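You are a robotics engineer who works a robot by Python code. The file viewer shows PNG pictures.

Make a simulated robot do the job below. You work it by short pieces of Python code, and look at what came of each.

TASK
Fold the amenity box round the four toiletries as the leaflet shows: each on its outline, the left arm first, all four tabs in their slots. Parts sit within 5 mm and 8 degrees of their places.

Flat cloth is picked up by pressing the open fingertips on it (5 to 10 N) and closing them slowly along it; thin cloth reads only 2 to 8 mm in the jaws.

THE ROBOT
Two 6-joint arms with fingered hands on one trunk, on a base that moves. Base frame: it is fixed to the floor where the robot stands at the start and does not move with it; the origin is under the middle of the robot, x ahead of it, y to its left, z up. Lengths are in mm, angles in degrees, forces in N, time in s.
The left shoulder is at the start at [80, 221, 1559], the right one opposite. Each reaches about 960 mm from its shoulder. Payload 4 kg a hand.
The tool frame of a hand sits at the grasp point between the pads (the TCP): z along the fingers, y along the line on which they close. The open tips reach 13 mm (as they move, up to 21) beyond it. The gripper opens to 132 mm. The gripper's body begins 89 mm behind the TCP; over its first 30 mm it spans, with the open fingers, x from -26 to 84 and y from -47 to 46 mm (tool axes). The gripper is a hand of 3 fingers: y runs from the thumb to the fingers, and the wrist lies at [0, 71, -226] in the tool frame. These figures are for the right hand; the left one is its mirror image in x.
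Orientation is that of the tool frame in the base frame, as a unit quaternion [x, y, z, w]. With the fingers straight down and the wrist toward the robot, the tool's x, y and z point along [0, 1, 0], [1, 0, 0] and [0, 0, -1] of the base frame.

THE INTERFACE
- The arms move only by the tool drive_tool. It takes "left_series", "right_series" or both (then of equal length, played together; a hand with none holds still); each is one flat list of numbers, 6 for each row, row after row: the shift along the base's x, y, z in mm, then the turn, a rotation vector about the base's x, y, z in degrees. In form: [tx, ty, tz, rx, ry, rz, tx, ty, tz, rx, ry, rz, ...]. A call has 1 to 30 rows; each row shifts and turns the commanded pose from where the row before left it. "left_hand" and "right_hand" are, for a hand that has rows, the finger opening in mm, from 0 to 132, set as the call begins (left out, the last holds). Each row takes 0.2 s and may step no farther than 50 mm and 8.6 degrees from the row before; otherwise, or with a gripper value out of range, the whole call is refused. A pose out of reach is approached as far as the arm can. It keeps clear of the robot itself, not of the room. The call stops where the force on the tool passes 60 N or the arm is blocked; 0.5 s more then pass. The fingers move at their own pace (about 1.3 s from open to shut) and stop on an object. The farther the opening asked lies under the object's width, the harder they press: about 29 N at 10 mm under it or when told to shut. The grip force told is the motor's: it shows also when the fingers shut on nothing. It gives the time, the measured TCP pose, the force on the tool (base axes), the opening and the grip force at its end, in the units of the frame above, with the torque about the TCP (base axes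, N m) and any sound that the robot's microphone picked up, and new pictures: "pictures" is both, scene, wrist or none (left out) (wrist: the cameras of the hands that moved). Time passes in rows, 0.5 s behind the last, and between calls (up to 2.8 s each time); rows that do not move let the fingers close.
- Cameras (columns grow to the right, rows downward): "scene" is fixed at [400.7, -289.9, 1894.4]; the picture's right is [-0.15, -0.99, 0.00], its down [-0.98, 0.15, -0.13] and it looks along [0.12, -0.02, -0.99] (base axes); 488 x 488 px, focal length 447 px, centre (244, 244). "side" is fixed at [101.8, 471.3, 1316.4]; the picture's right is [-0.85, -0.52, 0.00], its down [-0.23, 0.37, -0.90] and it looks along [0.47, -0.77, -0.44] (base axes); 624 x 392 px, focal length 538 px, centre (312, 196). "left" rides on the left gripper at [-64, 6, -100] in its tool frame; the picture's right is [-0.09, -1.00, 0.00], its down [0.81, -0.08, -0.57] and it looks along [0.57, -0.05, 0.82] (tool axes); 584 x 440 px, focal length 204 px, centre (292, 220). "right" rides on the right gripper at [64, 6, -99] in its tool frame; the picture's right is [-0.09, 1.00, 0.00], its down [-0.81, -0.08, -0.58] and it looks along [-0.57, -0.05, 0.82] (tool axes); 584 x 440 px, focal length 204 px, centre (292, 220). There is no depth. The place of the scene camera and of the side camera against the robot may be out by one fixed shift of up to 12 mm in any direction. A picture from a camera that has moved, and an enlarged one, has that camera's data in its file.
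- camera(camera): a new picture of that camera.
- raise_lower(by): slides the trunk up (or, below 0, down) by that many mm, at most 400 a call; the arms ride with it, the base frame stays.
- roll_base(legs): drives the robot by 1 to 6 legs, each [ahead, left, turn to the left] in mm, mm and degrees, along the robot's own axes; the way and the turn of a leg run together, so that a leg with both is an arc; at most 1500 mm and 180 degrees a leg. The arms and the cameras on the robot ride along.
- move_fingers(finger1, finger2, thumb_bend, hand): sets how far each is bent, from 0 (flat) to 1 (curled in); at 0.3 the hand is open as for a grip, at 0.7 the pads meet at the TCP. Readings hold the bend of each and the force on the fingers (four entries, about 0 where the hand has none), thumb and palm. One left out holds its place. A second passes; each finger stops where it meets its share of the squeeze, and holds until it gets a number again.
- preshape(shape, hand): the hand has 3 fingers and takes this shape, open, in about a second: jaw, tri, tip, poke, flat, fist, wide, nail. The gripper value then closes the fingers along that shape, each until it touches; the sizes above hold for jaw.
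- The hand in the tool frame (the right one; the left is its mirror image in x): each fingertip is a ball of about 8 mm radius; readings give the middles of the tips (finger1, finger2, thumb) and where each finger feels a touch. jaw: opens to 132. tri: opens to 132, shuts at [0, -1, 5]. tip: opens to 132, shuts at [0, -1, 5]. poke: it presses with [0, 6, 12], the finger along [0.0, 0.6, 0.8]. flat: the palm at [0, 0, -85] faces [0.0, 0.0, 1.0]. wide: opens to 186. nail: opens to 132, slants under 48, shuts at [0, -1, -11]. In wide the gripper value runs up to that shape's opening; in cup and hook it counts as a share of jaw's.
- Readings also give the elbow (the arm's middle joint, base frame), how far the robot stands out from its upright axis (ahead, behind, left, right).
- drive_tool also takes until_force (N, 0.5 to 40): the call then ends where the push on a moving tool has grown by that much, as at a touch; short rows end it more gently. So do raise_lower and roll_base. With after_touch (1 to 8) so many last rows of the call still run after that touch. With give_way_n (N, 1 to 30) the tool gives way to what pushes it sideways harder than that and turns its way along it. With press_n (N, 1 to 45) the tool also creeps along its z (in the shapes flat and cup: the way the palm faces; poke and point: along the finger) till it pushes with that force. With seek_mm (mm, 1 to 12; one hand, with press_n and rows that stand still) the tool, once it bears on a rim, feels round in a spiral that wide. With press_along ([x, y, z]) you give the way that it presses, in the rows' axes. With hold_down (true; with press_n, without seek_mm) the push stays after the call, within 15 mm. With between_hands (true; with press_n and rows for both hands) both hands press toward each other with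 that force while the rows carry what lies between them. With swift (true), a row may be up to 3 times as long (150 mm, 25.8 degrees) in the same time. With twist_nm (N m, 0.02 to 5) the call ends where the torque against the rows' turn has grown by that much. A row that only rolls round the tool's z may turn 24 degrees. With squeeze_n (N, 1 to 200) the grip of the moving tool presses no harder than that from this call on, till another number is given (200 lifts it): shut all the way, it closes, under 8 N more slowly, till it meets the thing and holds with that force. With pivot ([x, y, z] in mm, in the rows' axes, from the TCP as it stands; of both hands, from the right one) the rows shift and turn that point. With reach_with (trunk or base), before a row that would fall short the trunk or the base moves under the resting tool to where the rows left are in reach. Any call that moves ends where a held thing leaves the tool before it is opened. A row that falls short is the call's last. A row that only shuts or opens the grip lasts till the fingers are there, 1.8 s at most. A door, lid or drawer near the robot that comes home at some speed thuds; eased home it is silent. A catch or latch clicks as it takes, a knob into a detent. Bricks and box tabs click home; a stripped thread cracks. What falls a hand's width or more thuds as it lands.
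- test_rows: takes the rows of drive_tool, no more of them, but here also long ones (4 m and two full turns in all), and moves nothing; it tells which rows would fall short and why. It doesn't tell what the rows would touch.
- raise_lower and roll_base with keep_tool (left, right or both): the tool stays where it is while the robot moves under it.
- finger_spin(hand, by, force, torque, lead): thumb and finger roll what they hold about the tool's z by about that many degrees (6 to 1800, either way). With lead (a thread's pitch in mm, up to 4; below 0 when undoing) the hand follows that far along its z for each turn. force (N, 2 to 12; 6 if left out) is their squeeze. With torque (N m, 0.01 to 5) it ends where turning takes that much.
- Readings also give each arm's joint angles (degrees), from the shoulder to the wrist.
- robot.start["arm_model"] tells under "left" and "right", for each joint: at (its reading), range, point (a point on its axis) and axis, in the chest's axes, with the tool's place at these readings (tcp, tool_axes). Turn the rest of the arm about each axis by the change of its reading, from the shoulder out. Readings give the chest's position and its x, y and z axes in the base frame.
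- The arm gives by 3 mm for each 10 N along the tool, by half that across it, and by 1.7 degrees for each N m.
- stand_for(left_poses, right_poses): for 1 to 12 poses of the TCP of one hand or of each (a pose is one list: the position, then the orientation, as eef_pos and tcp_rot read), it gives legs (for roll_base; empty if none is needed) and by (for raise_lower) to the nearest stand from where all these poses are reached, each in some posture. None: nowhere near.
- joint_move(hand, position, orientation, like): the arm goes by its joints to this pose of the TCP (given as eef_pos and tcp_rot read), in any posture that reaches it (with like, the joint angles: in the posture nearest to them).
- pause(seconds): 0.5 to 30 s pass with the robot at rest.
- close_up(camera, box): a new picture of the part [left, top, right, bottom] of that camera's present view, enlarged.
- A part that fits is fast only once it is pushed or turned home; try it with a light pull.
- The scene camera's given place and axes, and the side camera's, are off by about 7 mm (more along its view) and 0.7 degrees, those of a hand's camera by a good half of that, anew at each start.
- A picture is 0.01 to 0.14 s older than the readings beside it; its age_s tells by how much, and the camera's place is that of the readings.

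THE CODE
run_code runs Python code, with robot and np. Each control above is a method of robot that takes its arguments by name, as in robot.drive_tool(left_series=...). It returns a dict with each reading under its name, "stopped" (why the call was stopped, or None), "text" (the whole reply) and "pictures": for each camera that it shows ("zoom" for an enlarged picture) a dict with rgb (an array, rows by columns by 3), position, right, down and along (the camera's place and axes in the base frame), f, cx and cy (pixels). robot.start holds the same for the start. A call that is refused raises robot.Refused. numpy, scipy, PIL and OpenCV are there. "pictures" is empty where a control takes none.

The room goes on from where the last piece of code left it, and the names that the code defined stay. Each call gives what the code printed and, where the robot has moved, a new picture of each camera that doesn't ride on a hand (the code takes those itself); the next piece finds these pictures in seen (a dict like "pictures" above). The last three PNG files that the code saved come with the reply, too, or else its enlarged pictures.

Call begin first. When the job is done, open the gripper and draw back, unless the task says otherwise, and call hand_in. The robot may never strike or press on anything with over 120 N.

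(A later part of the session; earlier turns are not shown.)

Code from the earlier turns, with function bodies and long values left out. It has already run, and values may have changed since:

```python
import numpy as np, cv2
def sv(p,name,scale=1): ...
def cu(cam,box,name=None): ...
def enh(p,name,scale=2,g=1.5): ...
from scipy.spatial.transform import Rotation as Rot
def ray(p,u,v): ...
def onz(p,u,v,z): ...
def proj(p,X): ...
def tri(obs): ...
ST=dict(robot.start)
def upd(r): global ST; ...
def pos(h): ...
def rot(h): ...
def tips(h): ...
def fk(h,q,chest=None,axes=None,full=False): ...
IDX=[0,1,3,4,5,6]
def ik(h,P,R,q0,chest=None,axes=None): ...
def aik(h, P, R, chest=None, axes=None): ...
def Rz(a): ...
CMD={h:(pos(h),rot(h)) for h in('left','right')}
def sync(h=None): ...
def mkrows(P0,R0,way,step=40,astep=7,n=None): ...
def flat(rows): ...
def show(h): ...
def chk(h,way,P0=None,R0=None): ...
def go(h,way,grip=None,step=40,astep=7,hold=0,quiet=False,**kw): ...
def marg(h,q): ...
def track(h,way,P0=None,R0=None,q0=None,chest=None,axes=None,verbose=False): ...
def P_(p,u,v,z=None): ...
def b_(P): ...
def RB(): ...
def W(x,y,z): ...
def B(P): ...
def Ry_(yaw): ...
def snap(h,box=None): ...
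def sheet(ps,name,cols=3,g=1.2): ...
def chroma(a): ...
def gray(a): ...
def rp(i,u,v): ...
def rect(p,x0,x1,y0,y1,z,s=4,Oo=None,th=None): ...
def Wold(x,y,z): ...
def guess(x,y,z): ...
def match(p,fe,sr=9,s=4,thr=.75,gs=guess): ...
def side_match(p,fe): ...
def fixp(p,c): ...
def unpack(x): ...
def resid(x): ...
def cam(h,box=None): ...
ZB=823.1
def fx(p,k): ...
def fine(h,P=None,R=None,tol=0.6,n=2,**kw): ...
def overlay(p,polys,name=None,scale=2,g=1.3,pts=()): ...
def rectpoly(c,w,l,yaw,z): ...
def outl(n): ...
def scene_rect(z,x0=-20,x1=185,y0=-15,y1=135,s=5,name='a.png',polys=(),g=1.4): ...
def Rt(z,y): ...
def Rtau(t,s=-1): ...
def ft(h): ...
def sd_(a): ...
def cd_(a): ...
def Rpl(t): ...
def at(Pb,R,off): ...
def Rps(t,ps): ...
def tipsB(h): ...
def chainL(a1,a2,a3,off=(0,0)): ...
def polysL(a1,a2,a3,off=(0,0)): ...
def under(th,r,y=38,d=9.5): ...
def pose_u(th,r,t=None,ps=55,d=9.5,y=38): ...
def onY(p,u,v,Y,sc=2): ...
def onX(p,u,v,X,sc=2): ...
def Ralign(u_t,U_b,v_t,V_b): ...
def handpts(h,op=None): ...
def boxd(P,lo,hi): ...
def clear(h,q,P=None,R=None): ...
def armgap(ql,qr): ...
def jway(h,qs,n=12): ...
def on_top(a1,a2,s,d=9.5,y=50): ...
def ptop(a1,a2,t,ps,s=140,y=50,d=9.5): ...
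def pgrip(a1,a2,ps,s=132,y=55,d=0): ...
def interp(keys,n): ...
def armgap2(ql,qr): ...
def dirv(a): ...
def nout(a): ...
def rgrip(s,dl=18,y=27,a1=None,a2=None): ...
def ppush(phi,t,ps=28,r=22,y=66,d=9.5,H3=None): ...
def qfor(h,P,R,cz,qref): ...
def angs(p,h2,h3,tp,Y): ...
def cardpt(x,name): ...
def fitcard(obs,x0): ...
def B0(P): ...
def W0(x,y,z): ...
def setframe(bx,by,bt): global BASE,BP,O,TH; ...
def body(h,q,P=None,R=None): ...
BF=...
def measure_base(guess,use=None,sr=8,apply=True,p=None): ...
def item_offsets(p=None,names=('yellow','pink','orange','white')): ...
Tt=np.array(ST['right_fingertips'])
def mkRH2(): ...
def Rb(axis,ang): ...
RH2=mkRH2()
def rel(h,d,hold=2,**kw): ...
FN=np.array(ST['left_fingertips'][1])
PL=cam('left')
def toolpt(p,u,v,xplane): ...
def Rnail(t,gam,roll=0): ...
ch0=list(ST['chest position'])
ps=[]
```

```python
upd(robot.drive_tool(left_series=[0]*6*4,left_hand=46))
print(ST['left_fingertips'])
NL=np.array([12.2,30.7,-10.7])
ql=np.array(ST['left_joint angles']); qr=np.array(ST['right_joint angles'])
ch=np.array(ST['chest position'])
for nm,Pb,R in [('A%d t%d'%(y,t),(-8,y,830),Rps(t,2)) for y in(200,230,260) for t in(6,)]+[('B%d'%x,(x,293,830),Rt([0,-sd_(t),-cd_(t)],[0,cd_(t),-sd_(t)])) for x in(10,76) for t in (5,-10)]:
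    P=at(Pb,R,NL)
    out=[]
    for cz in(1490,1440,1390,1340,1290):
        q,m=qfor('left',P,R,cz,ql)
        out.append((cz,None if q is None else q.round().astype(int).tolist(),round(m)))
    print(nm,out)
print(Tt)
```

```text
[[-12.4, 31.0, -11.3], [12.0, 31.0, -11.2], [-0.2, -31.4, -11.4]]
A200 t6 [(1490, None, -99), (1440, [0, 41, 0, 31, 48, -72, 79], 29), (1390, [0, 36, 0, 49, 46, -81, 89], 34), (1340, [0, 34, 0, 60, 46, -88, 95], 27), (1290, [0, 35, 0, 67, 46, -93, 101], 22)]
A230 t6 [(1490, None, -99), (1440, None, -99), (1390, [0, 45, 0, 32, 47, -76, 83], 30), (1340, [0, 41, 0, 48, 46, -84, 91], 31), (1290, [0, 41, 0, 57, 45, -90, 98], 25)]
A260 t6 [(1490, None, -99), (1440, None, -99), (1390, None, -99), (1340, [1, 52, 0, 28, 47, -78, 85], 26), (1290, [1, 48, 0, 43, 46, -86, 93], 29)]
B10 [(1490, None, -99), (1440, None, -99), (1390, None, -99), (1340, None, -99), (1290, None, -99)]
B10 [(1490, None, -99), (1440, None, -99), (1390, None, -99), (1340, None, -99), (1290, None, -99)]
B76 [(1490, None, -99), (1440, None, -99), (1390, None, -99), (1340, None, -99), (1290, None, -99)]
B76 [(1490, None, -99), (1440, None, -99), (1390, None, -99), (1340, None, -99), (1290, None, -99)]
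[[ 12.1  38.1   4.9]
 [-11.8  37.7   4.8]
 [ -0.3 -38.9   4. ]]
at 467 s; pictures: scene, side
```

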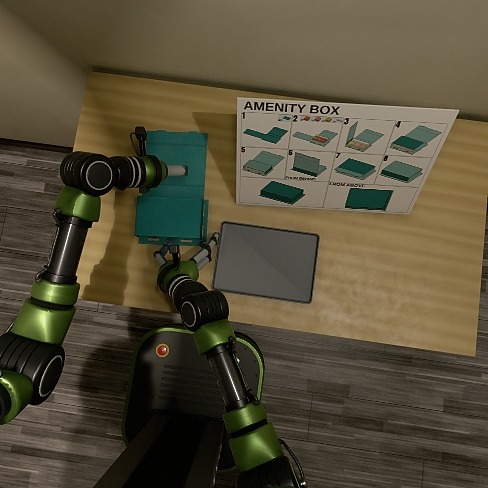

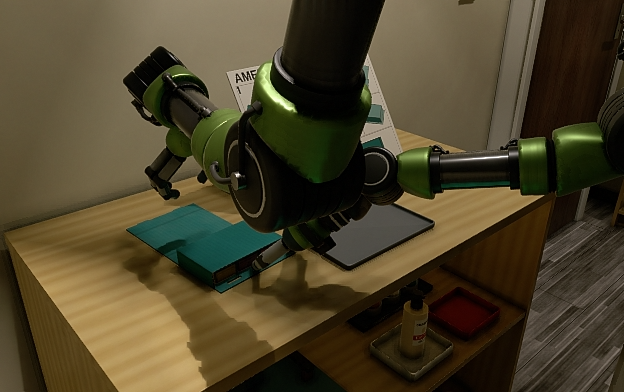

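```python
NL=np.array([12.1,31.0,-11.2])
RH2=mkRH2()
print('cur right R vs RH2',(rot('right')*RH2.inv()).as_rotvec(degrees=True), tipsB('right'))
for cz in(1390,1360,1340,1320):
    chs=[ch[0],ch[1],cz]
    Rl=Rps(6,2); Pl=at((-8,230,830),Rl,NL); q1,m1=qfor('left',Pl,Rl,cz,ql)
    Pr=at((115,62,863),RH2,Tt[1]); q2,m2=qfor('right',Pr,RH2,cz,qr)
    sv=ST['chest position']; ST['chest position']=chs
    print(cz,q1,round(m1),clear('left',q1),q2,round(m2),clear('right',q2),armgap2(q1,q2), 'elbows',B0(fk('left',q1,full=True)[2][3]),B0(fk('right',q2,full=True)[2][3]))
    ST['chest position']=sv
```

```text
cur right R vs RH2 [ 1.08 -0.4  -0.27] [[189.51  23.05 851.77]
 [157.02   3.16 831.92]
 [ 79.57   3.52 833.46]]
1390 [  0.33  45.12   0.    31.89  47.31 -75.96  82.72] 30 {'table': 1, 'leaf': 174} [-32.59  -1.12   0.   101.18  25.03 -53.5   86.14] 46 {'table': 33, 'leaf': 89} (119, 15, 10) elbows [ -97.74 -101.34 1152.57] [ 329.57 -367.52 1014.96]
1360 [  0.33  42.26   0.    42.41  46.18 -81.21  88.41] 34 {'table': 1, 'leaf': 174} [-32.59  -0.62   0.   105.66  23.63 -58.04  88.62] 41 {'table': 33, 'leaf': 89} (104, 13, 8) elbows [ -97.64 -113.55 1108.24] [ 327.8  -364.76  985.24]
1340 [  0.33  41.33   0.    47.48  45.8  -84.09  91.41] 31 {'table': 1, 'leaf': 174} [-32.59  -0.06   0.   108.43  22.86 -61.09  90.15] 39 {'table': 33, 'leaf': 90} (92, 13, 8) elbows [ -97.61 -117.65 1083.74] [ 325.84 -361.71  965.59]
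1320 [  0.33  40.85   0.    51.7   45.58 -86.7   94.09] 28 {'table': 1, 'leaf': 174} [-32.6    0.67   0.   111.04  22.19 -64.18  91.59] 36 {'table': 33, 'leaf': 90} (83, 13, 8) elbows [ -97.59 -119.83 1061.41] [ 323.26 -357.68  946.1 ]
at 467 s; pictures: none, as the robot has not moved
```

```python
sync('right')
r=go('right',[(pos('right')+[0,0,3],None),(pos('right')+[0,0,7],None)],hold=1)
print(tipsB('right'),ST['right_force'])
if tipsB('right')[1,2]<835:
    r=go('right',[(pos('right')+[0,0,6],None)],hold=1); print(tipsB('right'),ST['right_force'])
```

```text
['stopped in row 3 (right hand): the held thing left the tool; the commanded pose is now the measured one']
STOPPED stopped in row 3 (right hand): the held thing left the tool; the commanded pose is now the measured one
right pos [ 565.3 -151.   841.4] F [-0.8, 0.6, -0.3] gap 99.0 gf 0.0 q [-31.0, -10.0, 0.0, 88.5, 39.0, -35.3, 67.8]
[[188.93  23.31 853.1 ]
 [156.5    3.29 833.27]
 [ 79.05   3.53 834.71]] [-0.8, 0.6, -0.3]
right pos [ 563.8 -152.4  849. ] F [-1.2, -0.2, 0.0] gap 99.0 gf 0.0 q [-31.0, -10.3, 0.0, 89.9, 38.1, -36.2, 68.9]
[[190.55  22.21 860.87]
 [158.19   2.12 840.99]
 [ 80.74   2.28 842.2 ]] [-1.2, -0.2, 0.0]
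at 469 s; pictures: scene, side
```

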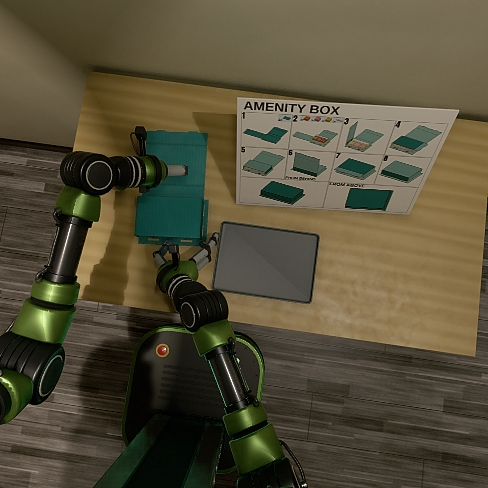

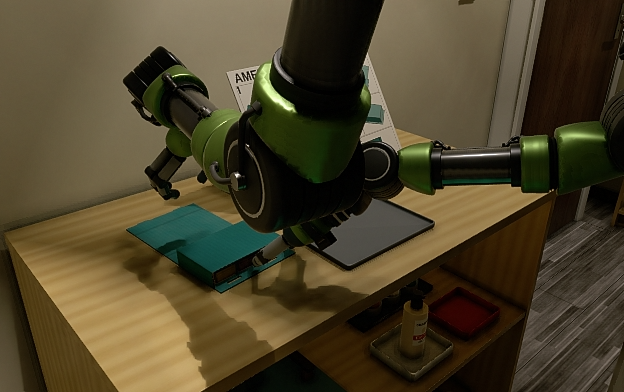

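```python
rel('right',[0,-14,10],hold=0); rel('right',[0,0,45],hold=1)
print(tipsB('right'))
r=upd(robot.raise_lower(by=-140,keep_tool='both')); print(r['stopped'],ST['chest position'],ST['left_joint angles'],ST['right_joint angles'])
sync('left');sync('right'); print(tipsB('left'),tipsB('right'))
Rl=Rps(6,2)
way=[(at((-22,228,880),Rl,NL),Rl)]
print(chk('left',way),track('left',way))
```

```text
[[188.14   9.36 915.39]
 [155.78 -10.69 895.47]
 [ 78.33 -10.53 896.71]]
None [98.6, -30.1, 1350.2] [-7.8, 18.5, 0.0, 100.8, 35.2, -89.7, 105.0] [-32.3, -12.3, 0.0, 124.7, 22.7, -64.3, 91.9]
[[ 27.46 168.33 944.08]
 [ 27.46 145.45 935.6 ]
 [ 89.85 156.54 940.77]] [[188.41   9.52 917.27]
 [156.02 -10.44 897.32]
 [ 78.57 -10.08 898.47]]
every row is in reach ((23.5, 5, 2), array([  1.61,  39.92,   0.  ,  56.74,  45.64, -90.47,  96.11]))
at 473 s; pictures: scene, side
```

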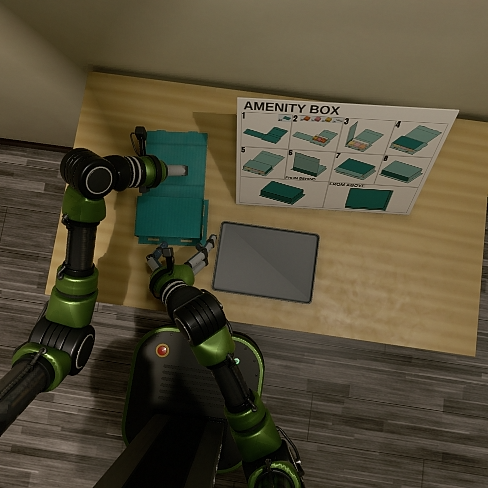

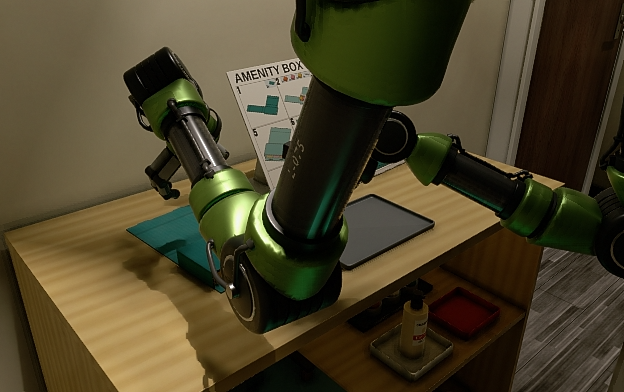

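```python
go('left',way,hold=2)
print(tipsB('left'))
RH2=Rb([0,1,0],-0.9)*mkRH2()
print('tips diff', B(W(0,0,0)+RH2.apply(Tt[1]-Tt[2])))
w=[(at((118,66,893),RH2,Tt[1]),RH2),(at((118,66,872),RH2,Tt[1]),RH2)]
print(chk('right',w))
go('right',w,hold=3)
print(tipsB('right'))
ps=[cam('left'),cam('right')]
sheet(ps,'a.png',cols=2,g=1.3)
```

```text
left pos [819.1 -91.9 872.8] F [0.6, 0.4, -0.6] gap 45.8 gf 0.1 q [1.8, 39.3, 0.0, 58.0, 45.8, -90.9, 96.4]
[[-22.61 253.63 881.2 ]
 [-22.45 229.25 880.27]
 [ 39.51 241.6  887.43]]
tips diff [77.45  0.    1.22]
every row is in reach
right pos [ 635.4 -126.   876. ] F [-0.2, 0.6, -1.0] gap 99.0 gf 0.0 q [-32.8, 0.0, 0.0, 108.1, 22.2, -61.3, 90.0]
[[150.06  87.63 889.77]
 [118.37  67.33 869.04]
 [ 40.92  67.01 868.17]]
at 476 s; pictures: scene, side, a.png
```

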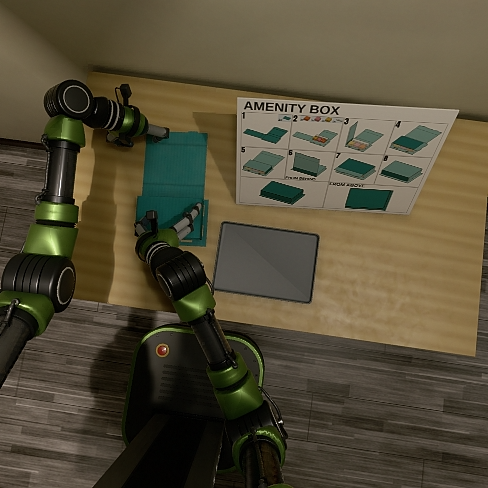

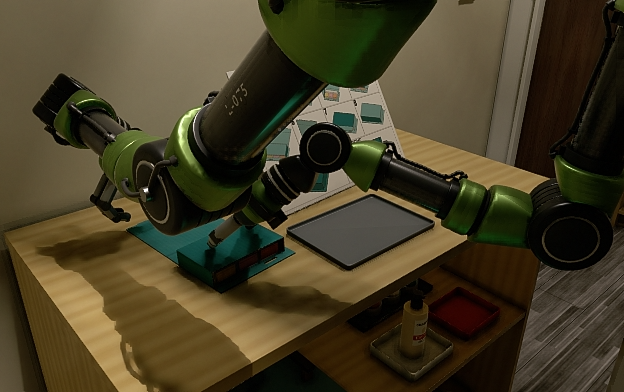

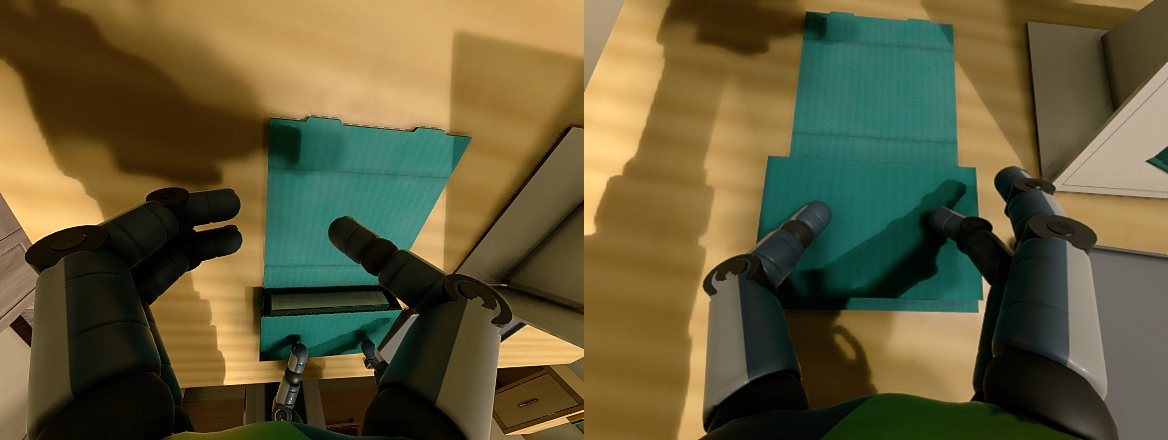

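```python
RH2=Rb([0,1,0],1.2)*mkRH2()
go('right',[(at((118,66,871),RH2,Tt[1]),RH2)],hold=3,quiet=True); print(tipsB('right'))
r=go('right',[(CMD['right'][0]+[0,0,-12],None)],step=1.0,until_force=2.0)
print(tipsB('right'),ST['right_finger forces'])
r=upd(robot.drive_tool(right_series=[0]*6*8,press_n=10,press_along=[0,0,-1],hold_down=True)); sync('right')
print(tipsB('right'),ST['right_finger forces'],ST['right_force'],r.get('heard'))
```

```text
[[150.77  87.12 889.73]
 [118.41  66.91 869.99]
 [ 40.96  66.74 871.59]]
["stopped in row 9 (right hand): the force on the tool changed by as much as was asked; the commanded pose now lies on the row's line, as far along as the tool got"]
STOPPED stopped in row 9 (right hand): the force on the tool changed by as much as was asked; the commanded pose now lies on the row's line, as far along as the tool got
right pos [ 635.  -124.5  870.4] F [-0.5, -1.1, 0.8] gap 98.5 gf 0.3 q [-32.1, -0.5, 0.0, 107.5, 24.6, -59.5, 89.0]
[[149.12  86.91 881.64]
 [116.71  66.6  862.07]
 [ 39.27  66.34 863.93]] [0.1, 0.1, 0.1, 0.1, 0.3, 0.1]
[[149.2   86.92 881.43]
 [116.8   66.76 861.69]
 [ 39.36  66.52 863.48]] [0.0, 5.0, 0.0, 0.0, 4.2, 0.0] [0.4, 0.7, 9.3] None
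at 481 s; pictures: scene, side
```

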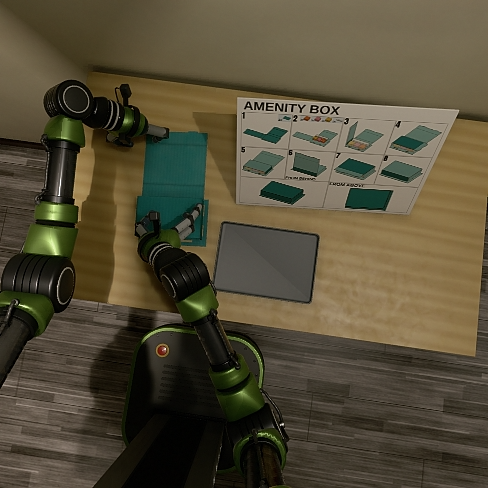

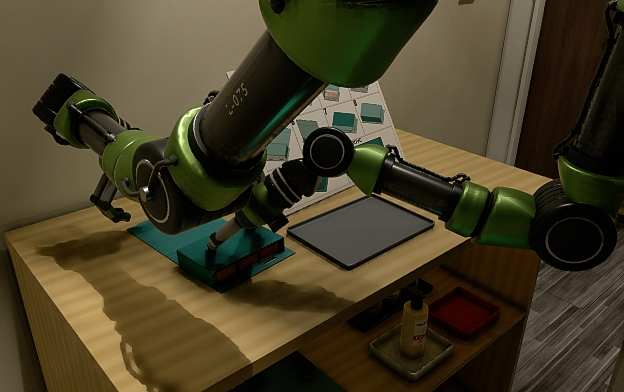

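```python
Rl=Rps(9,1)
go('left',[(at((-15,226,838),Rl,NL),Rl)],hold=3,quiet=True); print(tipsB('left'))
r=go('left',[(CMD['left'][0]+[0,0,-12],None)],step=0.7,until_force=1.5)
print(tipsB('left'),ST['left_finger forces'],r.get('left_touch'))
p=cam('left'); c=proj(p,W(-5,238,824)); print(c)
p1=cam('left',[int(c[0]-60),int(c[1]-45),int(c[0]+60),int(c[1]+45)])
s=cam('side'); c=proj(s,W(0,238,830)); print(c)
p2=cam('side',[int(c[0]-55),int(c[1]-35),int(c[0]+55),int(c[1]+35)])
rr=cam('right'); c=proj(rr,W(0,238,830)); print(c)
p3=cam('right',[int(c[0]-50),max(0,int(c[1]-37)),int(c[0]+50),max(0,int(c[1]-37))+75])
sheet([p,p1,p2,p3],'a.png',cols=2,g=1.8)
```

```text
[[-15.17 250.45 838.68]
 [-14.98 226.05 838.17]
 [ 46.55 238.53 848.22]]
["stopped in row 18 (left hand): the force on the tool changed by as much as was asked; the commanded pose now lies on the row's line, as far along as the tool got"]
STOPPED stopped in row 18 (left hand): the force on the tool changed by as much as was asked; the commanded pose now lies on the row's line, as far along as the tool got
left pos [814.  -99.  823.6] F [0.8, -0.1, 1.1] gap 45.5 gf 0.1 q [2.1, 40.7, 0.0, 46.4, 49.0, -84.7, 89.3]
[[-15.02 250.17 830.18]
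 [-14.82 225.78 829.67]
 [ 46.7  238.26 839.72]] [0.0, 0.8, 0.0, 0.0, 0.1, 0.0] [None, [13.1, 30.8, -2.5], None]
[244.11 219.67]
[138.79 235.17]
[218.06  40.88]
at 486 s; pictures: scene, side, a.png
```

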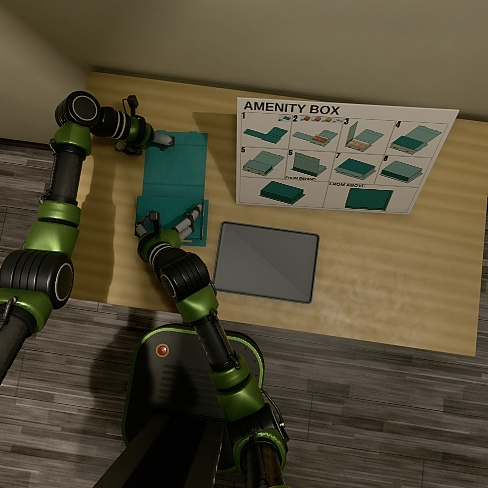

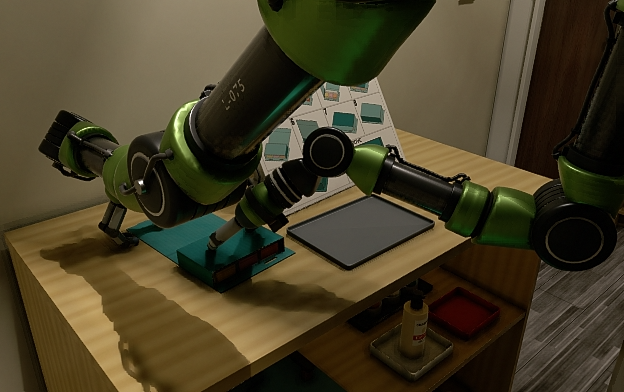

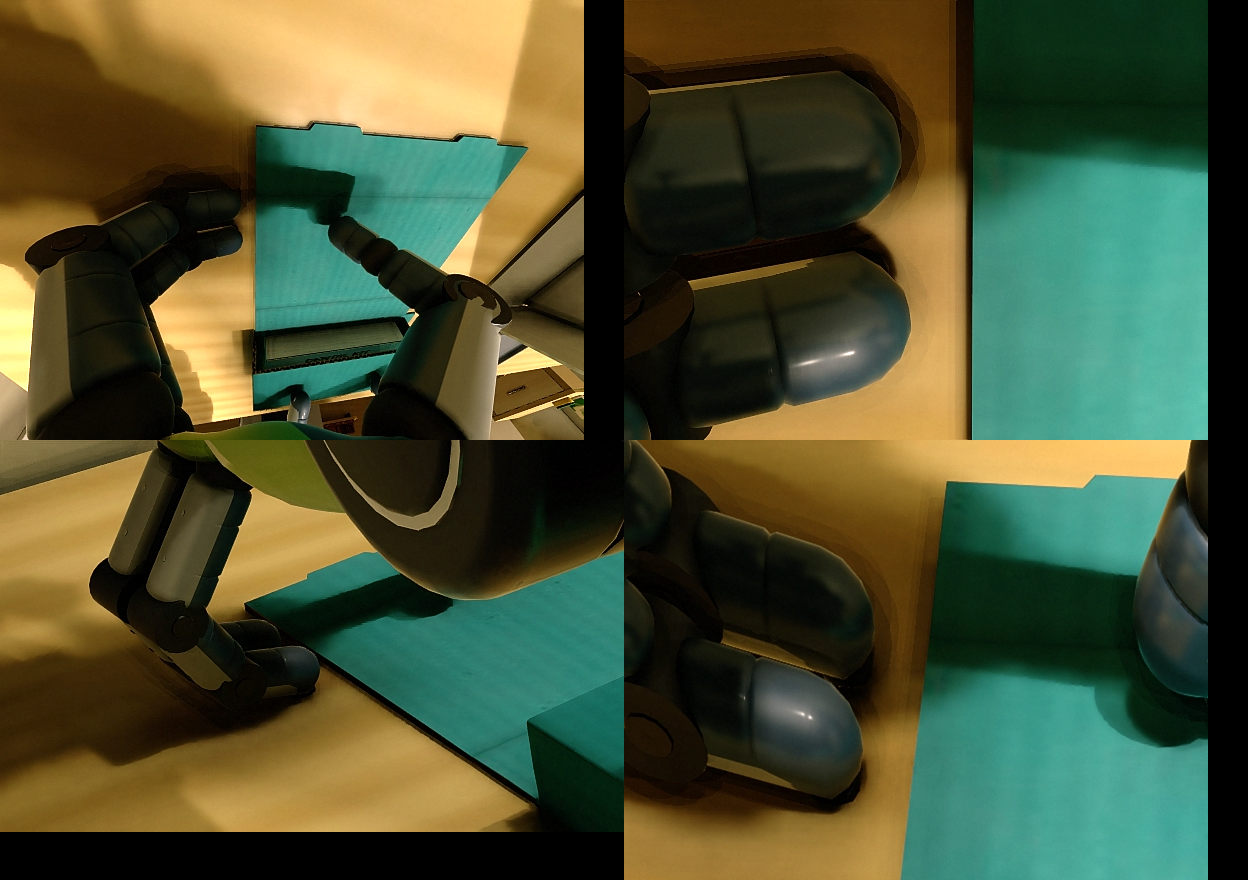

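```python
def views(name='a.png',P=(0,238,826)):
    p=cam('left'); c=proj(p,W(*P))
    p1=cam('left',[int(c[0]-50),int(c[1]-38),int(c[0]+50),int(c[1]+38)])
    s=cam('side'); c=proj(s,W(*P))
    p2=cam('side',[int(c[0]-55),int(c[1]-35),int(c[0]+55),int(c[1]+35)])
    rr=cam('right'); c=proj(rr,W(*P))
    p3=cam('right',[int(c[0]-50),max(0,int(c[1]-37)),int(c[0]+50),max(0,int(c[1]-37))+75])
    sheet([p,p1,p2,p3],name,cols=2,g=1.8)
def FB(h,r=None): 
    f=(r or ST).get(h+'_mean force') or ST[h+'_force']
    return RB().inv().apply(f).round(2)
def rep(r,h='left'):
    print(tipsB(h)[:2].round(1).tolist(),'F',FB(h,r),'ff',ST[h+'_finger forces'],'touch',r.get(h+'_touch'),r['stopped'],r.get('heard'))
def stepX(dx,h='left',n=3,**kw):
    d=RB().apply(dx)
    r=upd(robot.drive_tool(**{h+'_series':flat([list(d/n)+[0,0,0]]*n+[[0]*6]*3)},**kw)); sync(h); rep(r,h); return r
r=stepX([5,0,0],n=5,press_n=1.5,press_along=[0,0,-1])
for i in range(6):
    r=stepX([1.2,0,0],n=2,press_n=1.5,press_along=[0,0,-1])
    if FB('left',r)[0]<-2.5: break
views()
```

```text
[[-11.1, 252.1, 828.7], [-10.9, 227.7, 828.2]] F [-0.59  0.1   1.73] ff [0.1, 2.3, 0.0, 0.1, 0.1, 0.0] touch [None, [13.9, 30.1, -3.2], None] None None
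[[-9.4, 251.6, 829.1], [-9.2, 227.2, 828.6]] F [-0.6  -0.3   0.77] ff [0.2, 0.2, 0.0, 0.0, 0.0, 0.0] touch None None None
[[-7.6, 251.1, 828.3], [-7.5, 226.7, 827.8]] F [-0.72  0.51  1.34] ff [0.1, 1.4, 0.0, 0.0, 0.0, 0.0] touch [None, [12.9, 30.5, -3.1], None] None None
[[-7.2, 252.0, 828.8], [-7.0, 227.6, 828.3]] F [-0.77  0.13  2.21] ff [0.1, 1.1, 0.0, 0.0, 0.0, 0.0] touch [None, [13.7, 29.7, -1.7], None] None None
[[-5.6, 252.0, 828.6], [-5.4, 227.6, 828.1]] F [-0.77 -0.79  1.33] ff [0.1, 1.7, 0.1, 0.0, 0.1, 0.0] touch [None, [13.4, 28.7, -3.3], None] None None
[[-4.6, 251.9, 828.9], [-5.6, 227.8, 827.4]] F [-2.24 -0.2   1.58] ff [0.9, 2.6, 0.0, 0.0, 0.1, 0.0] touch [[-10.5, 26.4, -3.6], [13.1, 28.1, -3.5], None] None None
[[-4.4, 252.2, 828.9], [-4.2, 227.4, 828.8]] F [-3.69  0.66  1.31] ff [1.1, 2.6, 0.1, 0.0, 0.0, 0.1] touch [[-9.9, 27.1, -3.7], [12.9, 27.5, -3.8], None] None None
at 495 s; pictures: scene, side, a.png
```

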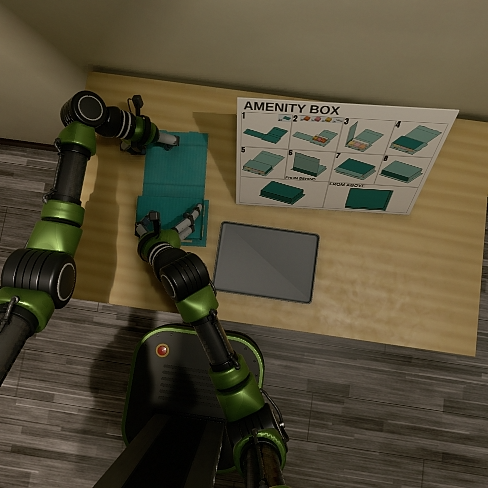

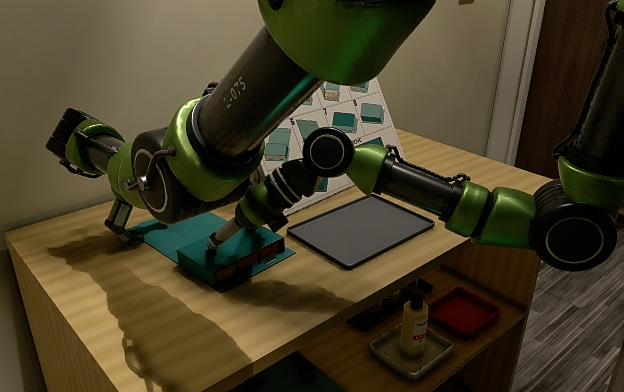

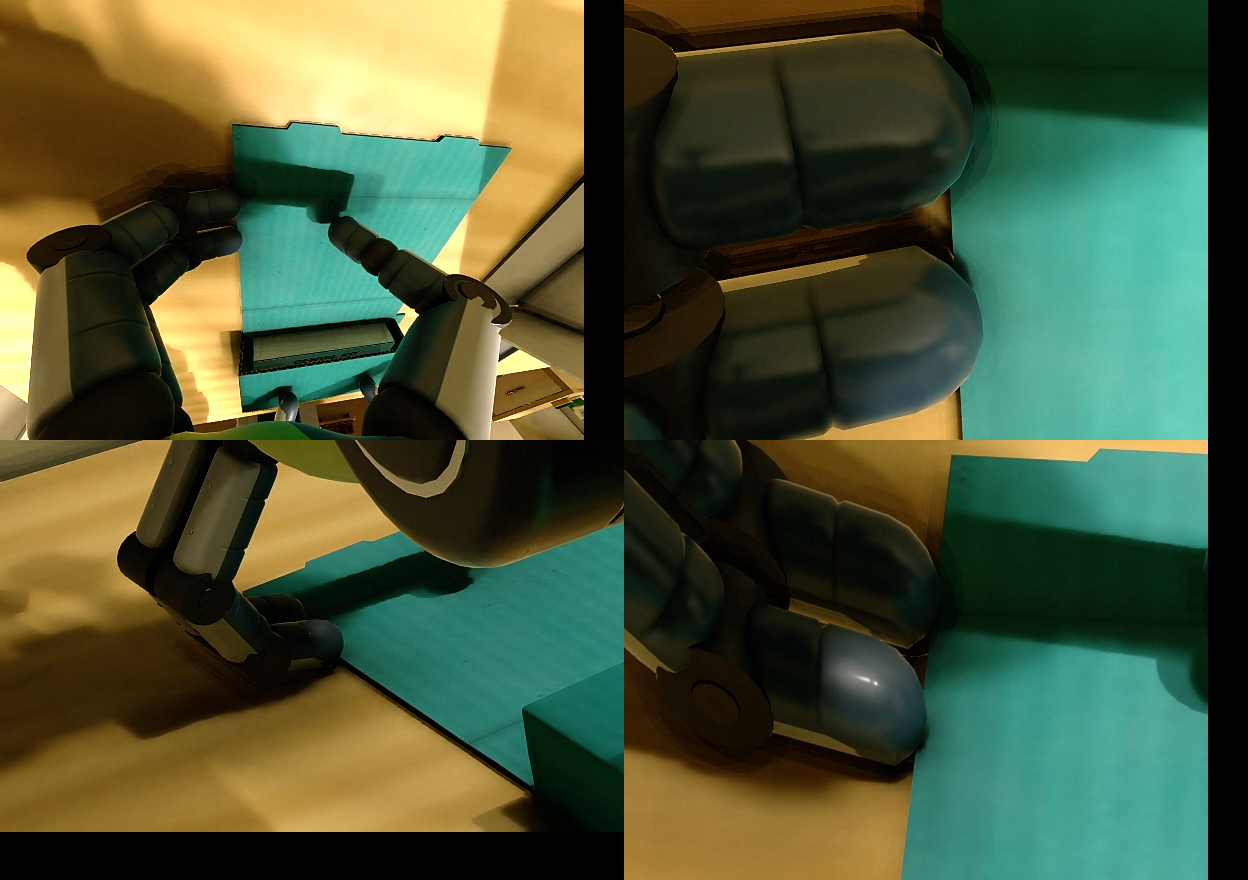

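```python
r=stepX([0.3,0,2],n=3)
r=stepX([0.3,0,2],n=3)
views()
```

```text
[[-3.1, 250.7, 830.9], [-2.9, 225.9, 830.8]] F [-2.58  0.87 -0.64] ff [0.3, 2.2, 0.0, 0.0, 0.0, 0.1] touch [[-6.9, 27.5, -2.3], [13.2, 27.3, -2.4], None] None None
[[-2.5, 250.0, 832.3], [-2.6, 224.8, 833.3]] F [-2.33  0.74 -0.32] ff [0.4, 2.2, 0.0, 0.0, 0.1, 0.0] touch [[-9.8, 26.9, -2.4], [15.0, 28.0, -3.1], None] None None
at 498 s; pictures: scene, side, a.png
```

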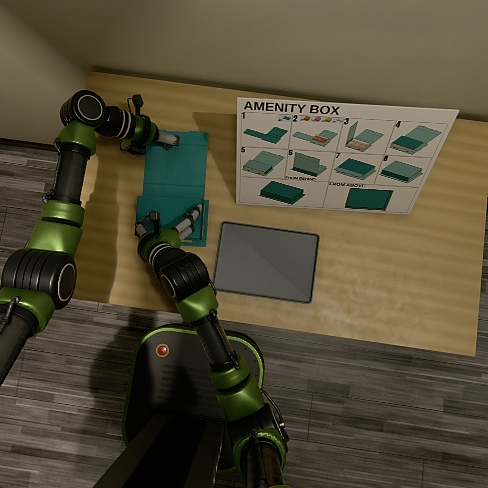

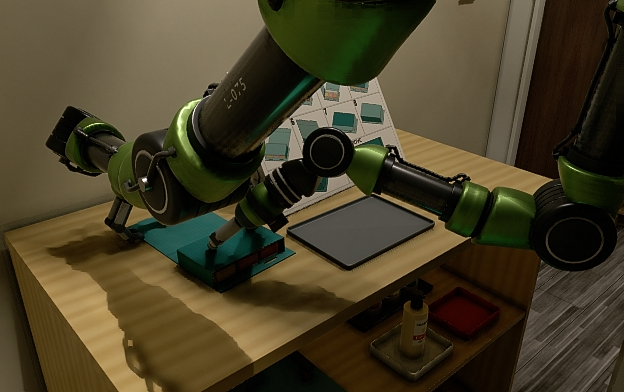

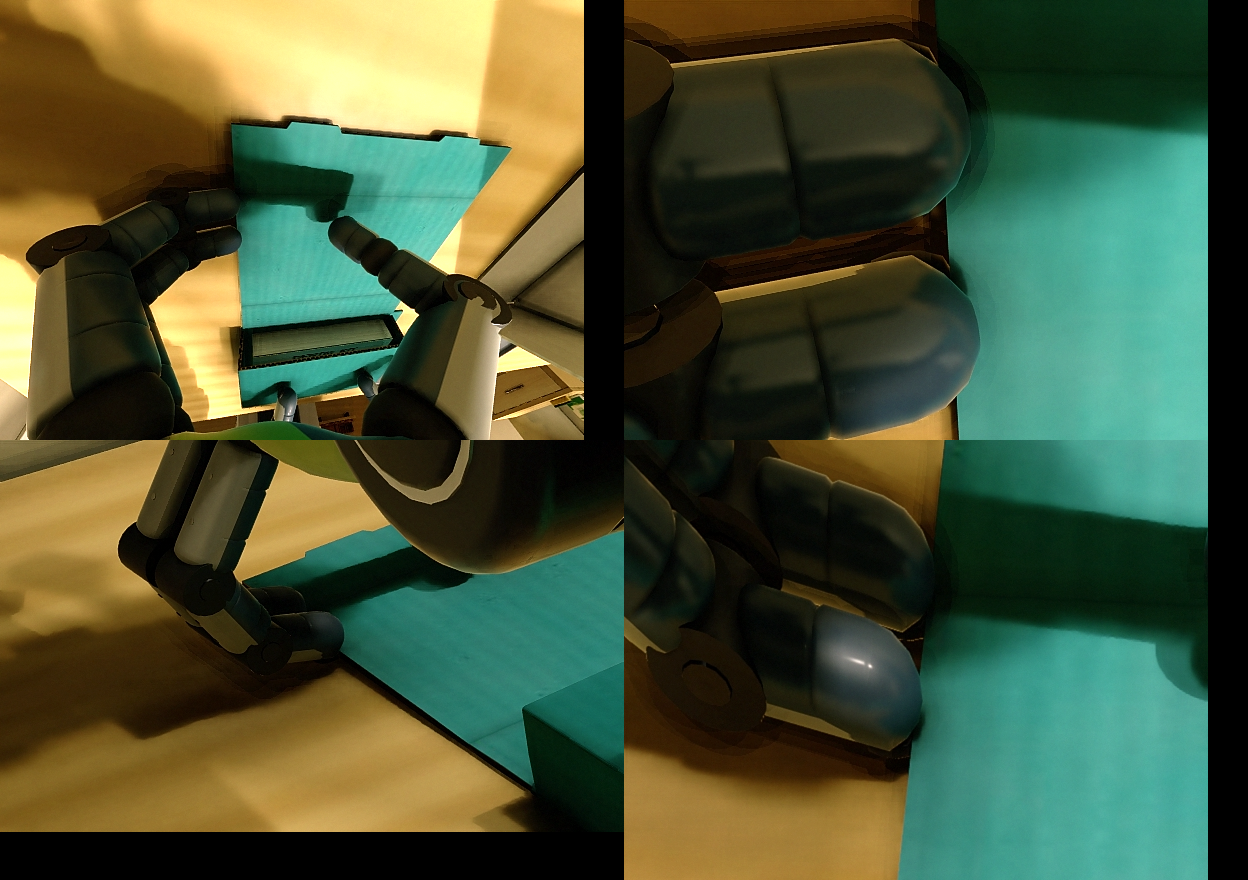

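```python
print(list(BF.keys()))
x=measure_base(BP,apply=False)
FAR=[[(0,115.8),(152.6,115.8),(152.6,284.8),(0,284.8)]]
raw,p=scene_rect(ZB,x0=-40,x1=200,y0=-20,y1=300,s=3,name='b.png',polys=[[(0,0),(164.9,0),(164.7,115.8),(0,115.8)]]+FAR)
print(BP,tipsB('right'),FB('right'))
```

```text
['NL', 'NR', 'FR', 'sN1', 'sN1b', 'sN2', 'sN2b', 'FendL', 'FendR']
base [-8.34 -2.98  5.09] n 4 res 1.28 {'NL': ([-1.2, -7.4], 0.52), 'NR': ([0.0, -0.6], 1.0), 'FR': ([0.8, -0.8], 1.0), 'sN1': ([4.8, -7.0], 0.33), 'sN1b': ([8.0, -2.2], 0.16), 'sN2': ([5.6, -0.2], 0.75), 'sN2b': ([0.2, -0.4], 0.99), 'FendL': ([-8.0, 8.0], 0.13), 'FendR': ([1.6, 0.8], 0.99)}
[-8.42 -3.28  5.38] [[149.53  86.85 881.37]
 [118.48  66.89 861.65]
 [ 39.64  66.65 863.51]] [ 0.01 -0.87  9.26]
at 498 s; pictures: b.png
```

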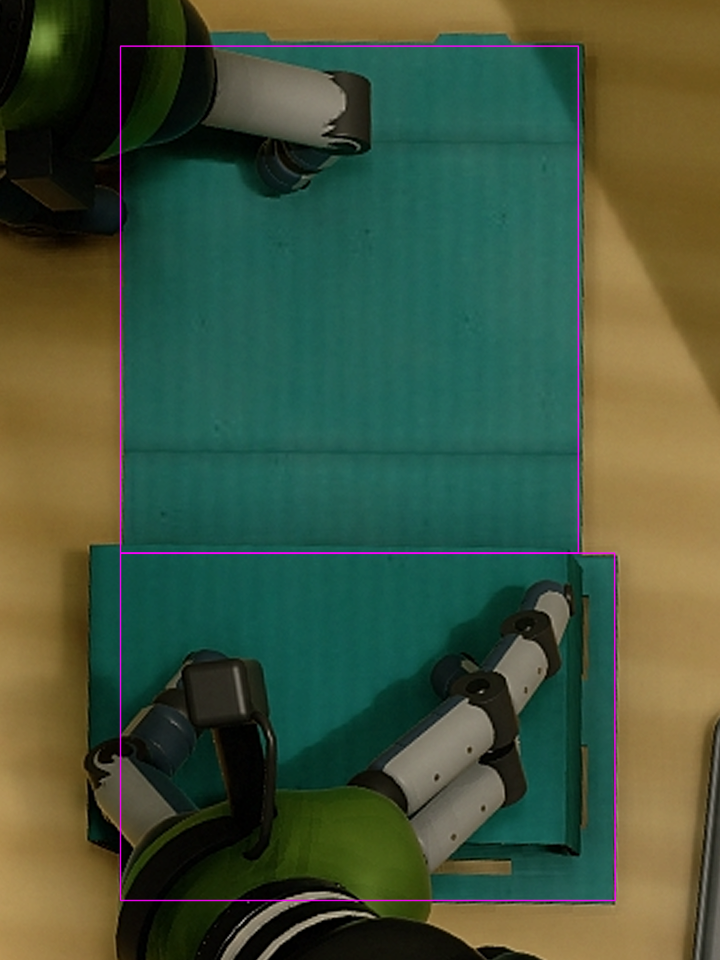

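```python
r=upd(robot.drive_tool(right_series=[0]*6*5,press_n=14,press_along=[0,0,-1],hold_down=True)); sync('right'); print(ST['right_force'],tipsB('right')[1:])
H1=np.array([115.8,821.5])
def arc_step(dth,dt,f=2.5,n=6):
    global tcur
    c=B(CMD['left'][0]+CMD['left'][1].apply(NL))
    # contact point on the card is about 7 mm under the ball's middle
    v=np.array([c[1],c[2]-7])-H1; a=np.radians(dth); v2=np.array([v[0]*np.cos(a)-v[1]*np.sin(a),v[0]*np.sin(a)+v[1]*np.cos(a)])
    c2=np.array([c[0]-0.11*dt,c[1]+v2[0]-v[0],c[2]+v2[1]-v[1]-0.08*dt])
    R2=Rb([0,1,0],-dt)*CMD['left'][1]
    rows,_,_=mkrows(*CMD['left'],[(at(c2,R2,NL),R2)],n=n)
    kw=dict(press_n=f,press_along=list(RB().apply([1,0,0]))) if f else {}
    r=upd(robot.drive_tool(left_series=flat(rows+[[0]*6]*2),**kw)); sync('left'); rep(r); print('  thumb',tipsB('left')[2],'ang',np.degrees(np.arctan2(v2[1],v2[0])).round(1))
    return r
print((Rb([0,1,0],-5)*Rps(9,1)*Rps(14,1).inv()).as_rotvec(degrees=True))
r=arc_step(2.5,2)
if FB('left',r)[0]<-1: r=arc_step(3,4)
views(P=(0,238,838))
```

```text
[-0.7, 0.3, 12.6] [[118.54  67.04 863.16]
 [ 40.36  67.33 865.2 ]]
[-0. -0. -0.]
[[-2.8, 250.6, 836.7], [-1.3, 226.8, 838.3]] F [-0.35 -0.12  0.03] ff [0.0, 0.1, 0.0, 0.0, 0.0, 0.1] touch None None None
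  thumb [ 58.38 238.9  849.8 ] ang 4.8
at 501 s; pictures: scene, side, a.png
```

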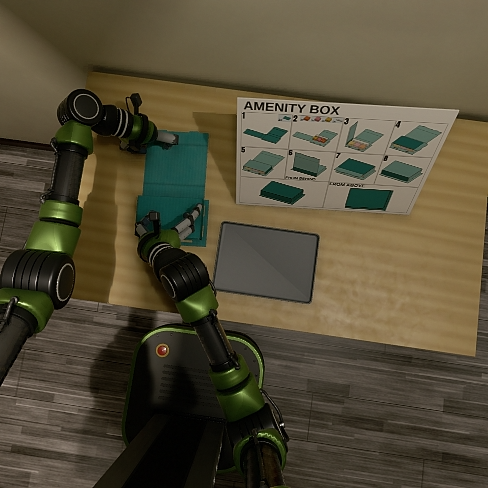

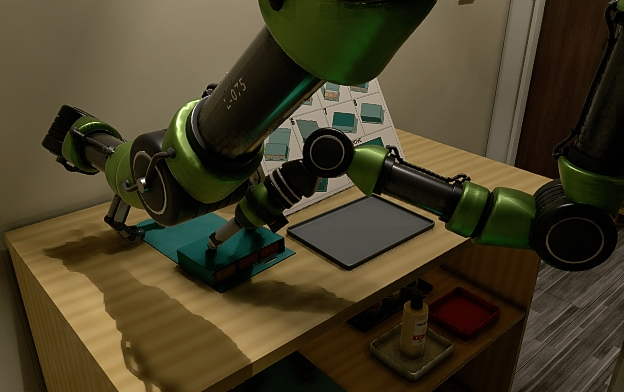

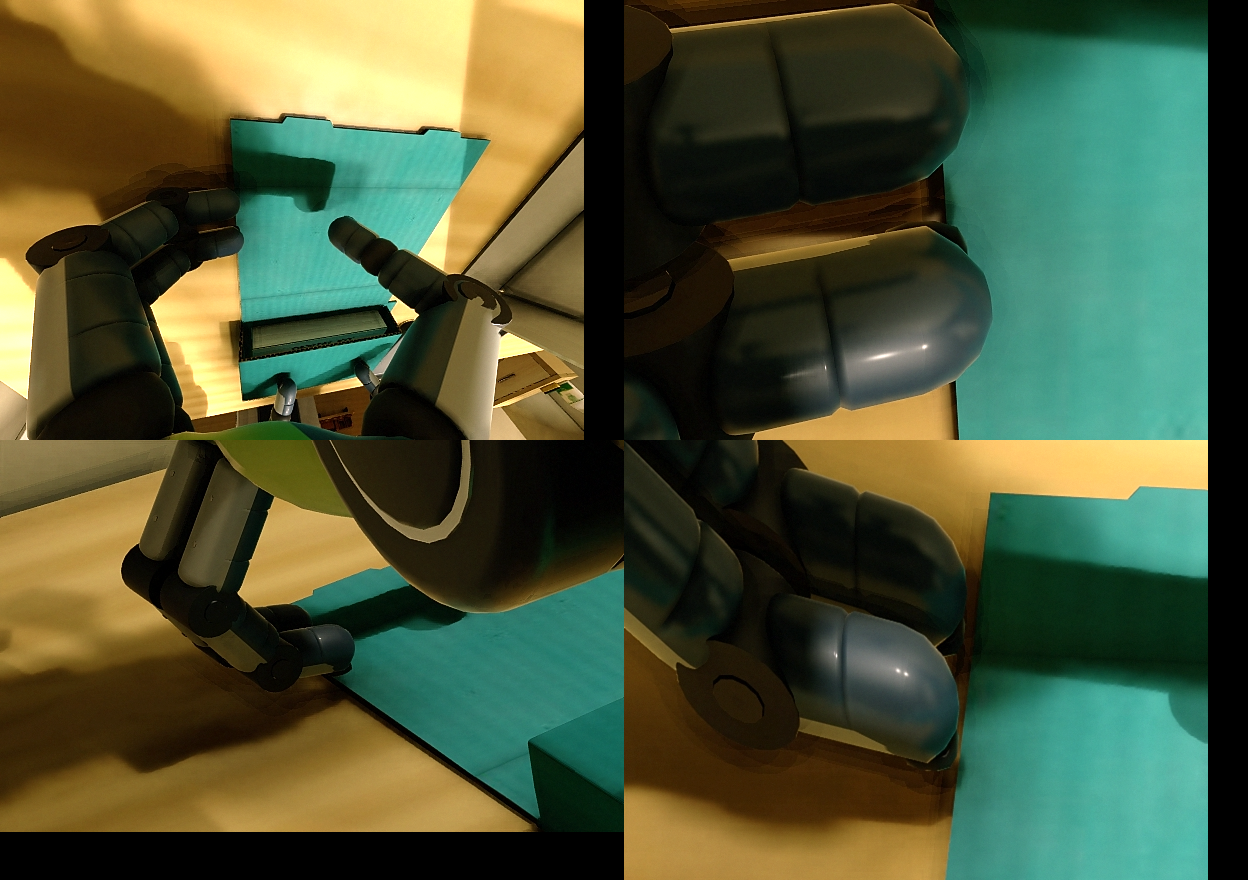

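```python
rel('left',[-13,0,2],hold=2)
x=measure_base(BP,apply=False)
print(tipsB('right'),ST['right_force'])
NLf=np.array([-12.3,31.0,-11.3])
def Rh(t,psi,yaw): return Rb([0,0,1],yaw)*Rb([1,0,0],psi)*Rps(t,0)
for R in (Rh(12,0,-9),Rh(12,12,-9),Rh(20,12,5),Rh(35,5,10),Rh(45,15,10)):
    P=at((-8,226,829),R,NL); q,m=qfor('left',P,R,ST['chest position'][2],ql)
    print(None if q is None else q.round(),round(m),[B(P+R.apply(v)).round(1) for v in(NLf,[0,-31.4,-11.4])])
```

```text
base [-8.42 -2.57  4.92] n 4 res 0.54 {'NL': ([-0.2, -4.6], 0.49), 'NR': ([0.0, -0.6], 1.0), 'FR': ([1.0, -1.0], 1.0), 'sN1': ([3.4, -7.2], 0.32), 'sN1b': ([-4.4, -5.8], 0.17), 'sN2': ([5.4, -0.2], 0.76), 'sN2b': ([0.2, -0.4], 0.99), 'FendL': ([1.0, 5.0], 0.47), 'FendR': ([2.4, -0.0], 0.99)}
[[149.93  86.91 882.98]
 [118.84  67.08 863.17]
 [ 39.69  66.79 865.31]] [-1.5, 0.2, 13.8]
[  2.  47.   0.  33.  52. -88.  79.] 27 [array([ -4.2, 250.1, 829.1]), array([ 54.1, 228.4, 842.2])]
[  2.  35.   0.  54.  53. -87.  77.] 28 [array([ -4.3, 249.6, 834.2]), array([ 53.7, 225.4, 844.4])]
[  4.  31.   0.  59.  60. -79.  83.] 36 [array([-10.1, 249.8, 834.2]), array([ 49.7, 238.4, 852.6])]
[  9.  35.   0.  48.  76. -81.  79.] 34 [array([-12.3, 249.9, 831.2]), array([ 40.7, 243.6, 865.9])]
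[ 11.  32.   0.  48.  86. -84.  65.] 31 [array([-12.2, 249.2, 835.4]), array([ 35.3, 233.9, 874.9])]
at 502 s; pictures: scene, side, 613_zoom.png
```

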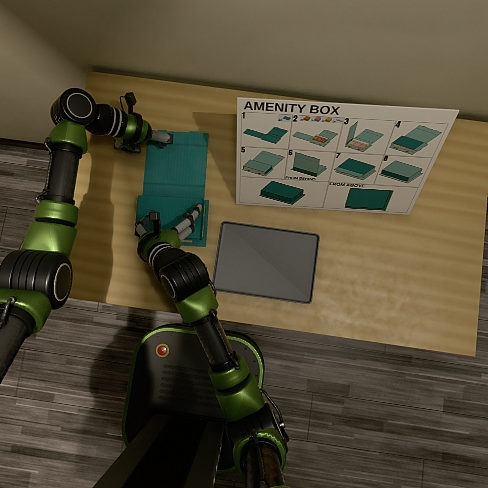

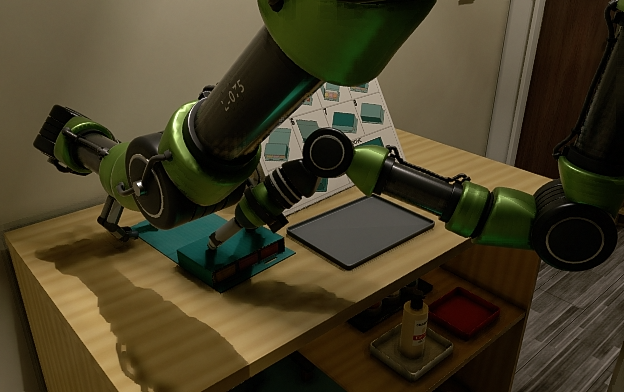

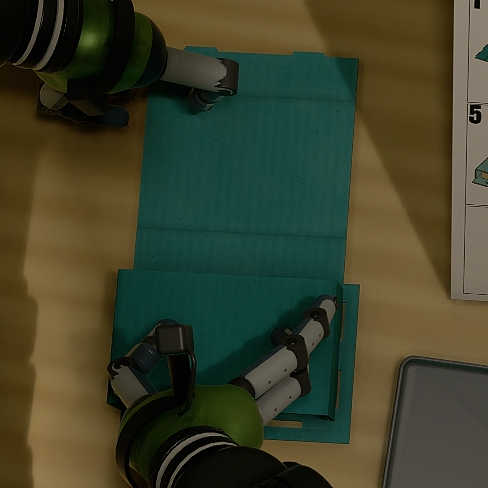

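```python
setframe(-8.42,-2.57,4.92)
R=Rh(12,-1,-9)
go('left',[(at((-17,221,834),R,NL),R)],hold=3,quiet=True); print(tipsB('left'),ST['left_joint angles'])
r=go('left',[(CMD['left'][0]+[0,0,-9],None)],step=0.7,until_force=1.5,quiet=True); rep(r)
r=stepX([4,0,0],n=5,press_n=1.5,press_along=[0,0,-1])
for i in range(7):
    r=stepX([0.9,0,0],n=2,press_n=1.5,press_along=[0,0,-1])
    if FB('left',r)[0]<-2.8: break
views(P=(0,233,826))
```

```text
[[-12.42 245.8  832.95]
 [-16.3  221.74 835.45]
 [ 45.9  225.29 848.26]] [2.9, 45.3, 0.0, 37.8, 51.8, -91.6, 80.9]
["stopped in row 10 (left hand): the force on the tool changed by as much as was asked; the commanded pose now lies on the row's line, as far along as the tool got"]
STOPPED stopped in row 10 (left hand): the force on the tool changed by as much as was asked; the commanded pose now lies on the row's line, as far along as the tool got
[[-11.8, 245.1, 828.3], [-15.6, 221.1, 830.9]] F [-1.35 -0.39  0.1 ] ff [0.2, 0.0, 0.0, 0.0, 0.1, 0.0] touch [[-11.3, 33.4, -2.8], None, None] stopped in row 10 (left hand): the force on the tool changed by as much as was asked; the commanded pose now lies on the row's line, as far along as the tool got None
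[[-6.5, 244.6, 828.4], [-11.6, 220.2, 829.2]] F [ 0.01 -0.64  0.79] ff [1.5, 0.0, 0.1, 0.1, 0.1, 0.1] touch [[-12.4, 32.1, -4.4], None, None] None None
[[-7.8, 244.5, 827.8], [-11.6, 220.3, 828.8]] F [-0.7  -0.15  2.44] ff [2.6, 0.1, 0.0, 0.0, 0.1, 0.0] touch [[-11.5, 32.1, -3.3], None, None] None None
[[-6.2, 245.6, 828.7], [-9.7, 221.5, 830.4]] F [-0.59 -0.14  1.84] ff [1.5, 0.1, 0.1, 0.1, 0.1, 0.0] touch [[-12.2, 33.4, -3.3], None, None] None None
[[-6.6, 242.5, 827.6], [-10.0, 218.5, 828.7]] F [-0.83  0.44  1.22] ff [0.8, 0.0, 0.0, 0.0, 0.0, 0.0] touch [[-12.0, 28.8, -4.7], None, None] None None
[[-6.4, 243.3, 826.7], [-9.6, 219.0, 829.1]] F [-1.67 -0.49  2.32] ff [4.2, 0.1, 0.0, 0.1, 0.0, 0.0] touch [[-12.2, 29.7, -3.6], None, None] None None
[[-5.4, 243.4, 827.9], [-9.6, 219.0, 829.0]] F [-2.95  0.38  1.75] ff [4.6, 0.0, 0.0, 0.0, 0.0, 0.1] touch [[-12.3, 30.5, -4.0], None, None] None None
at 514 s; pictures: scene, side, a.png
```

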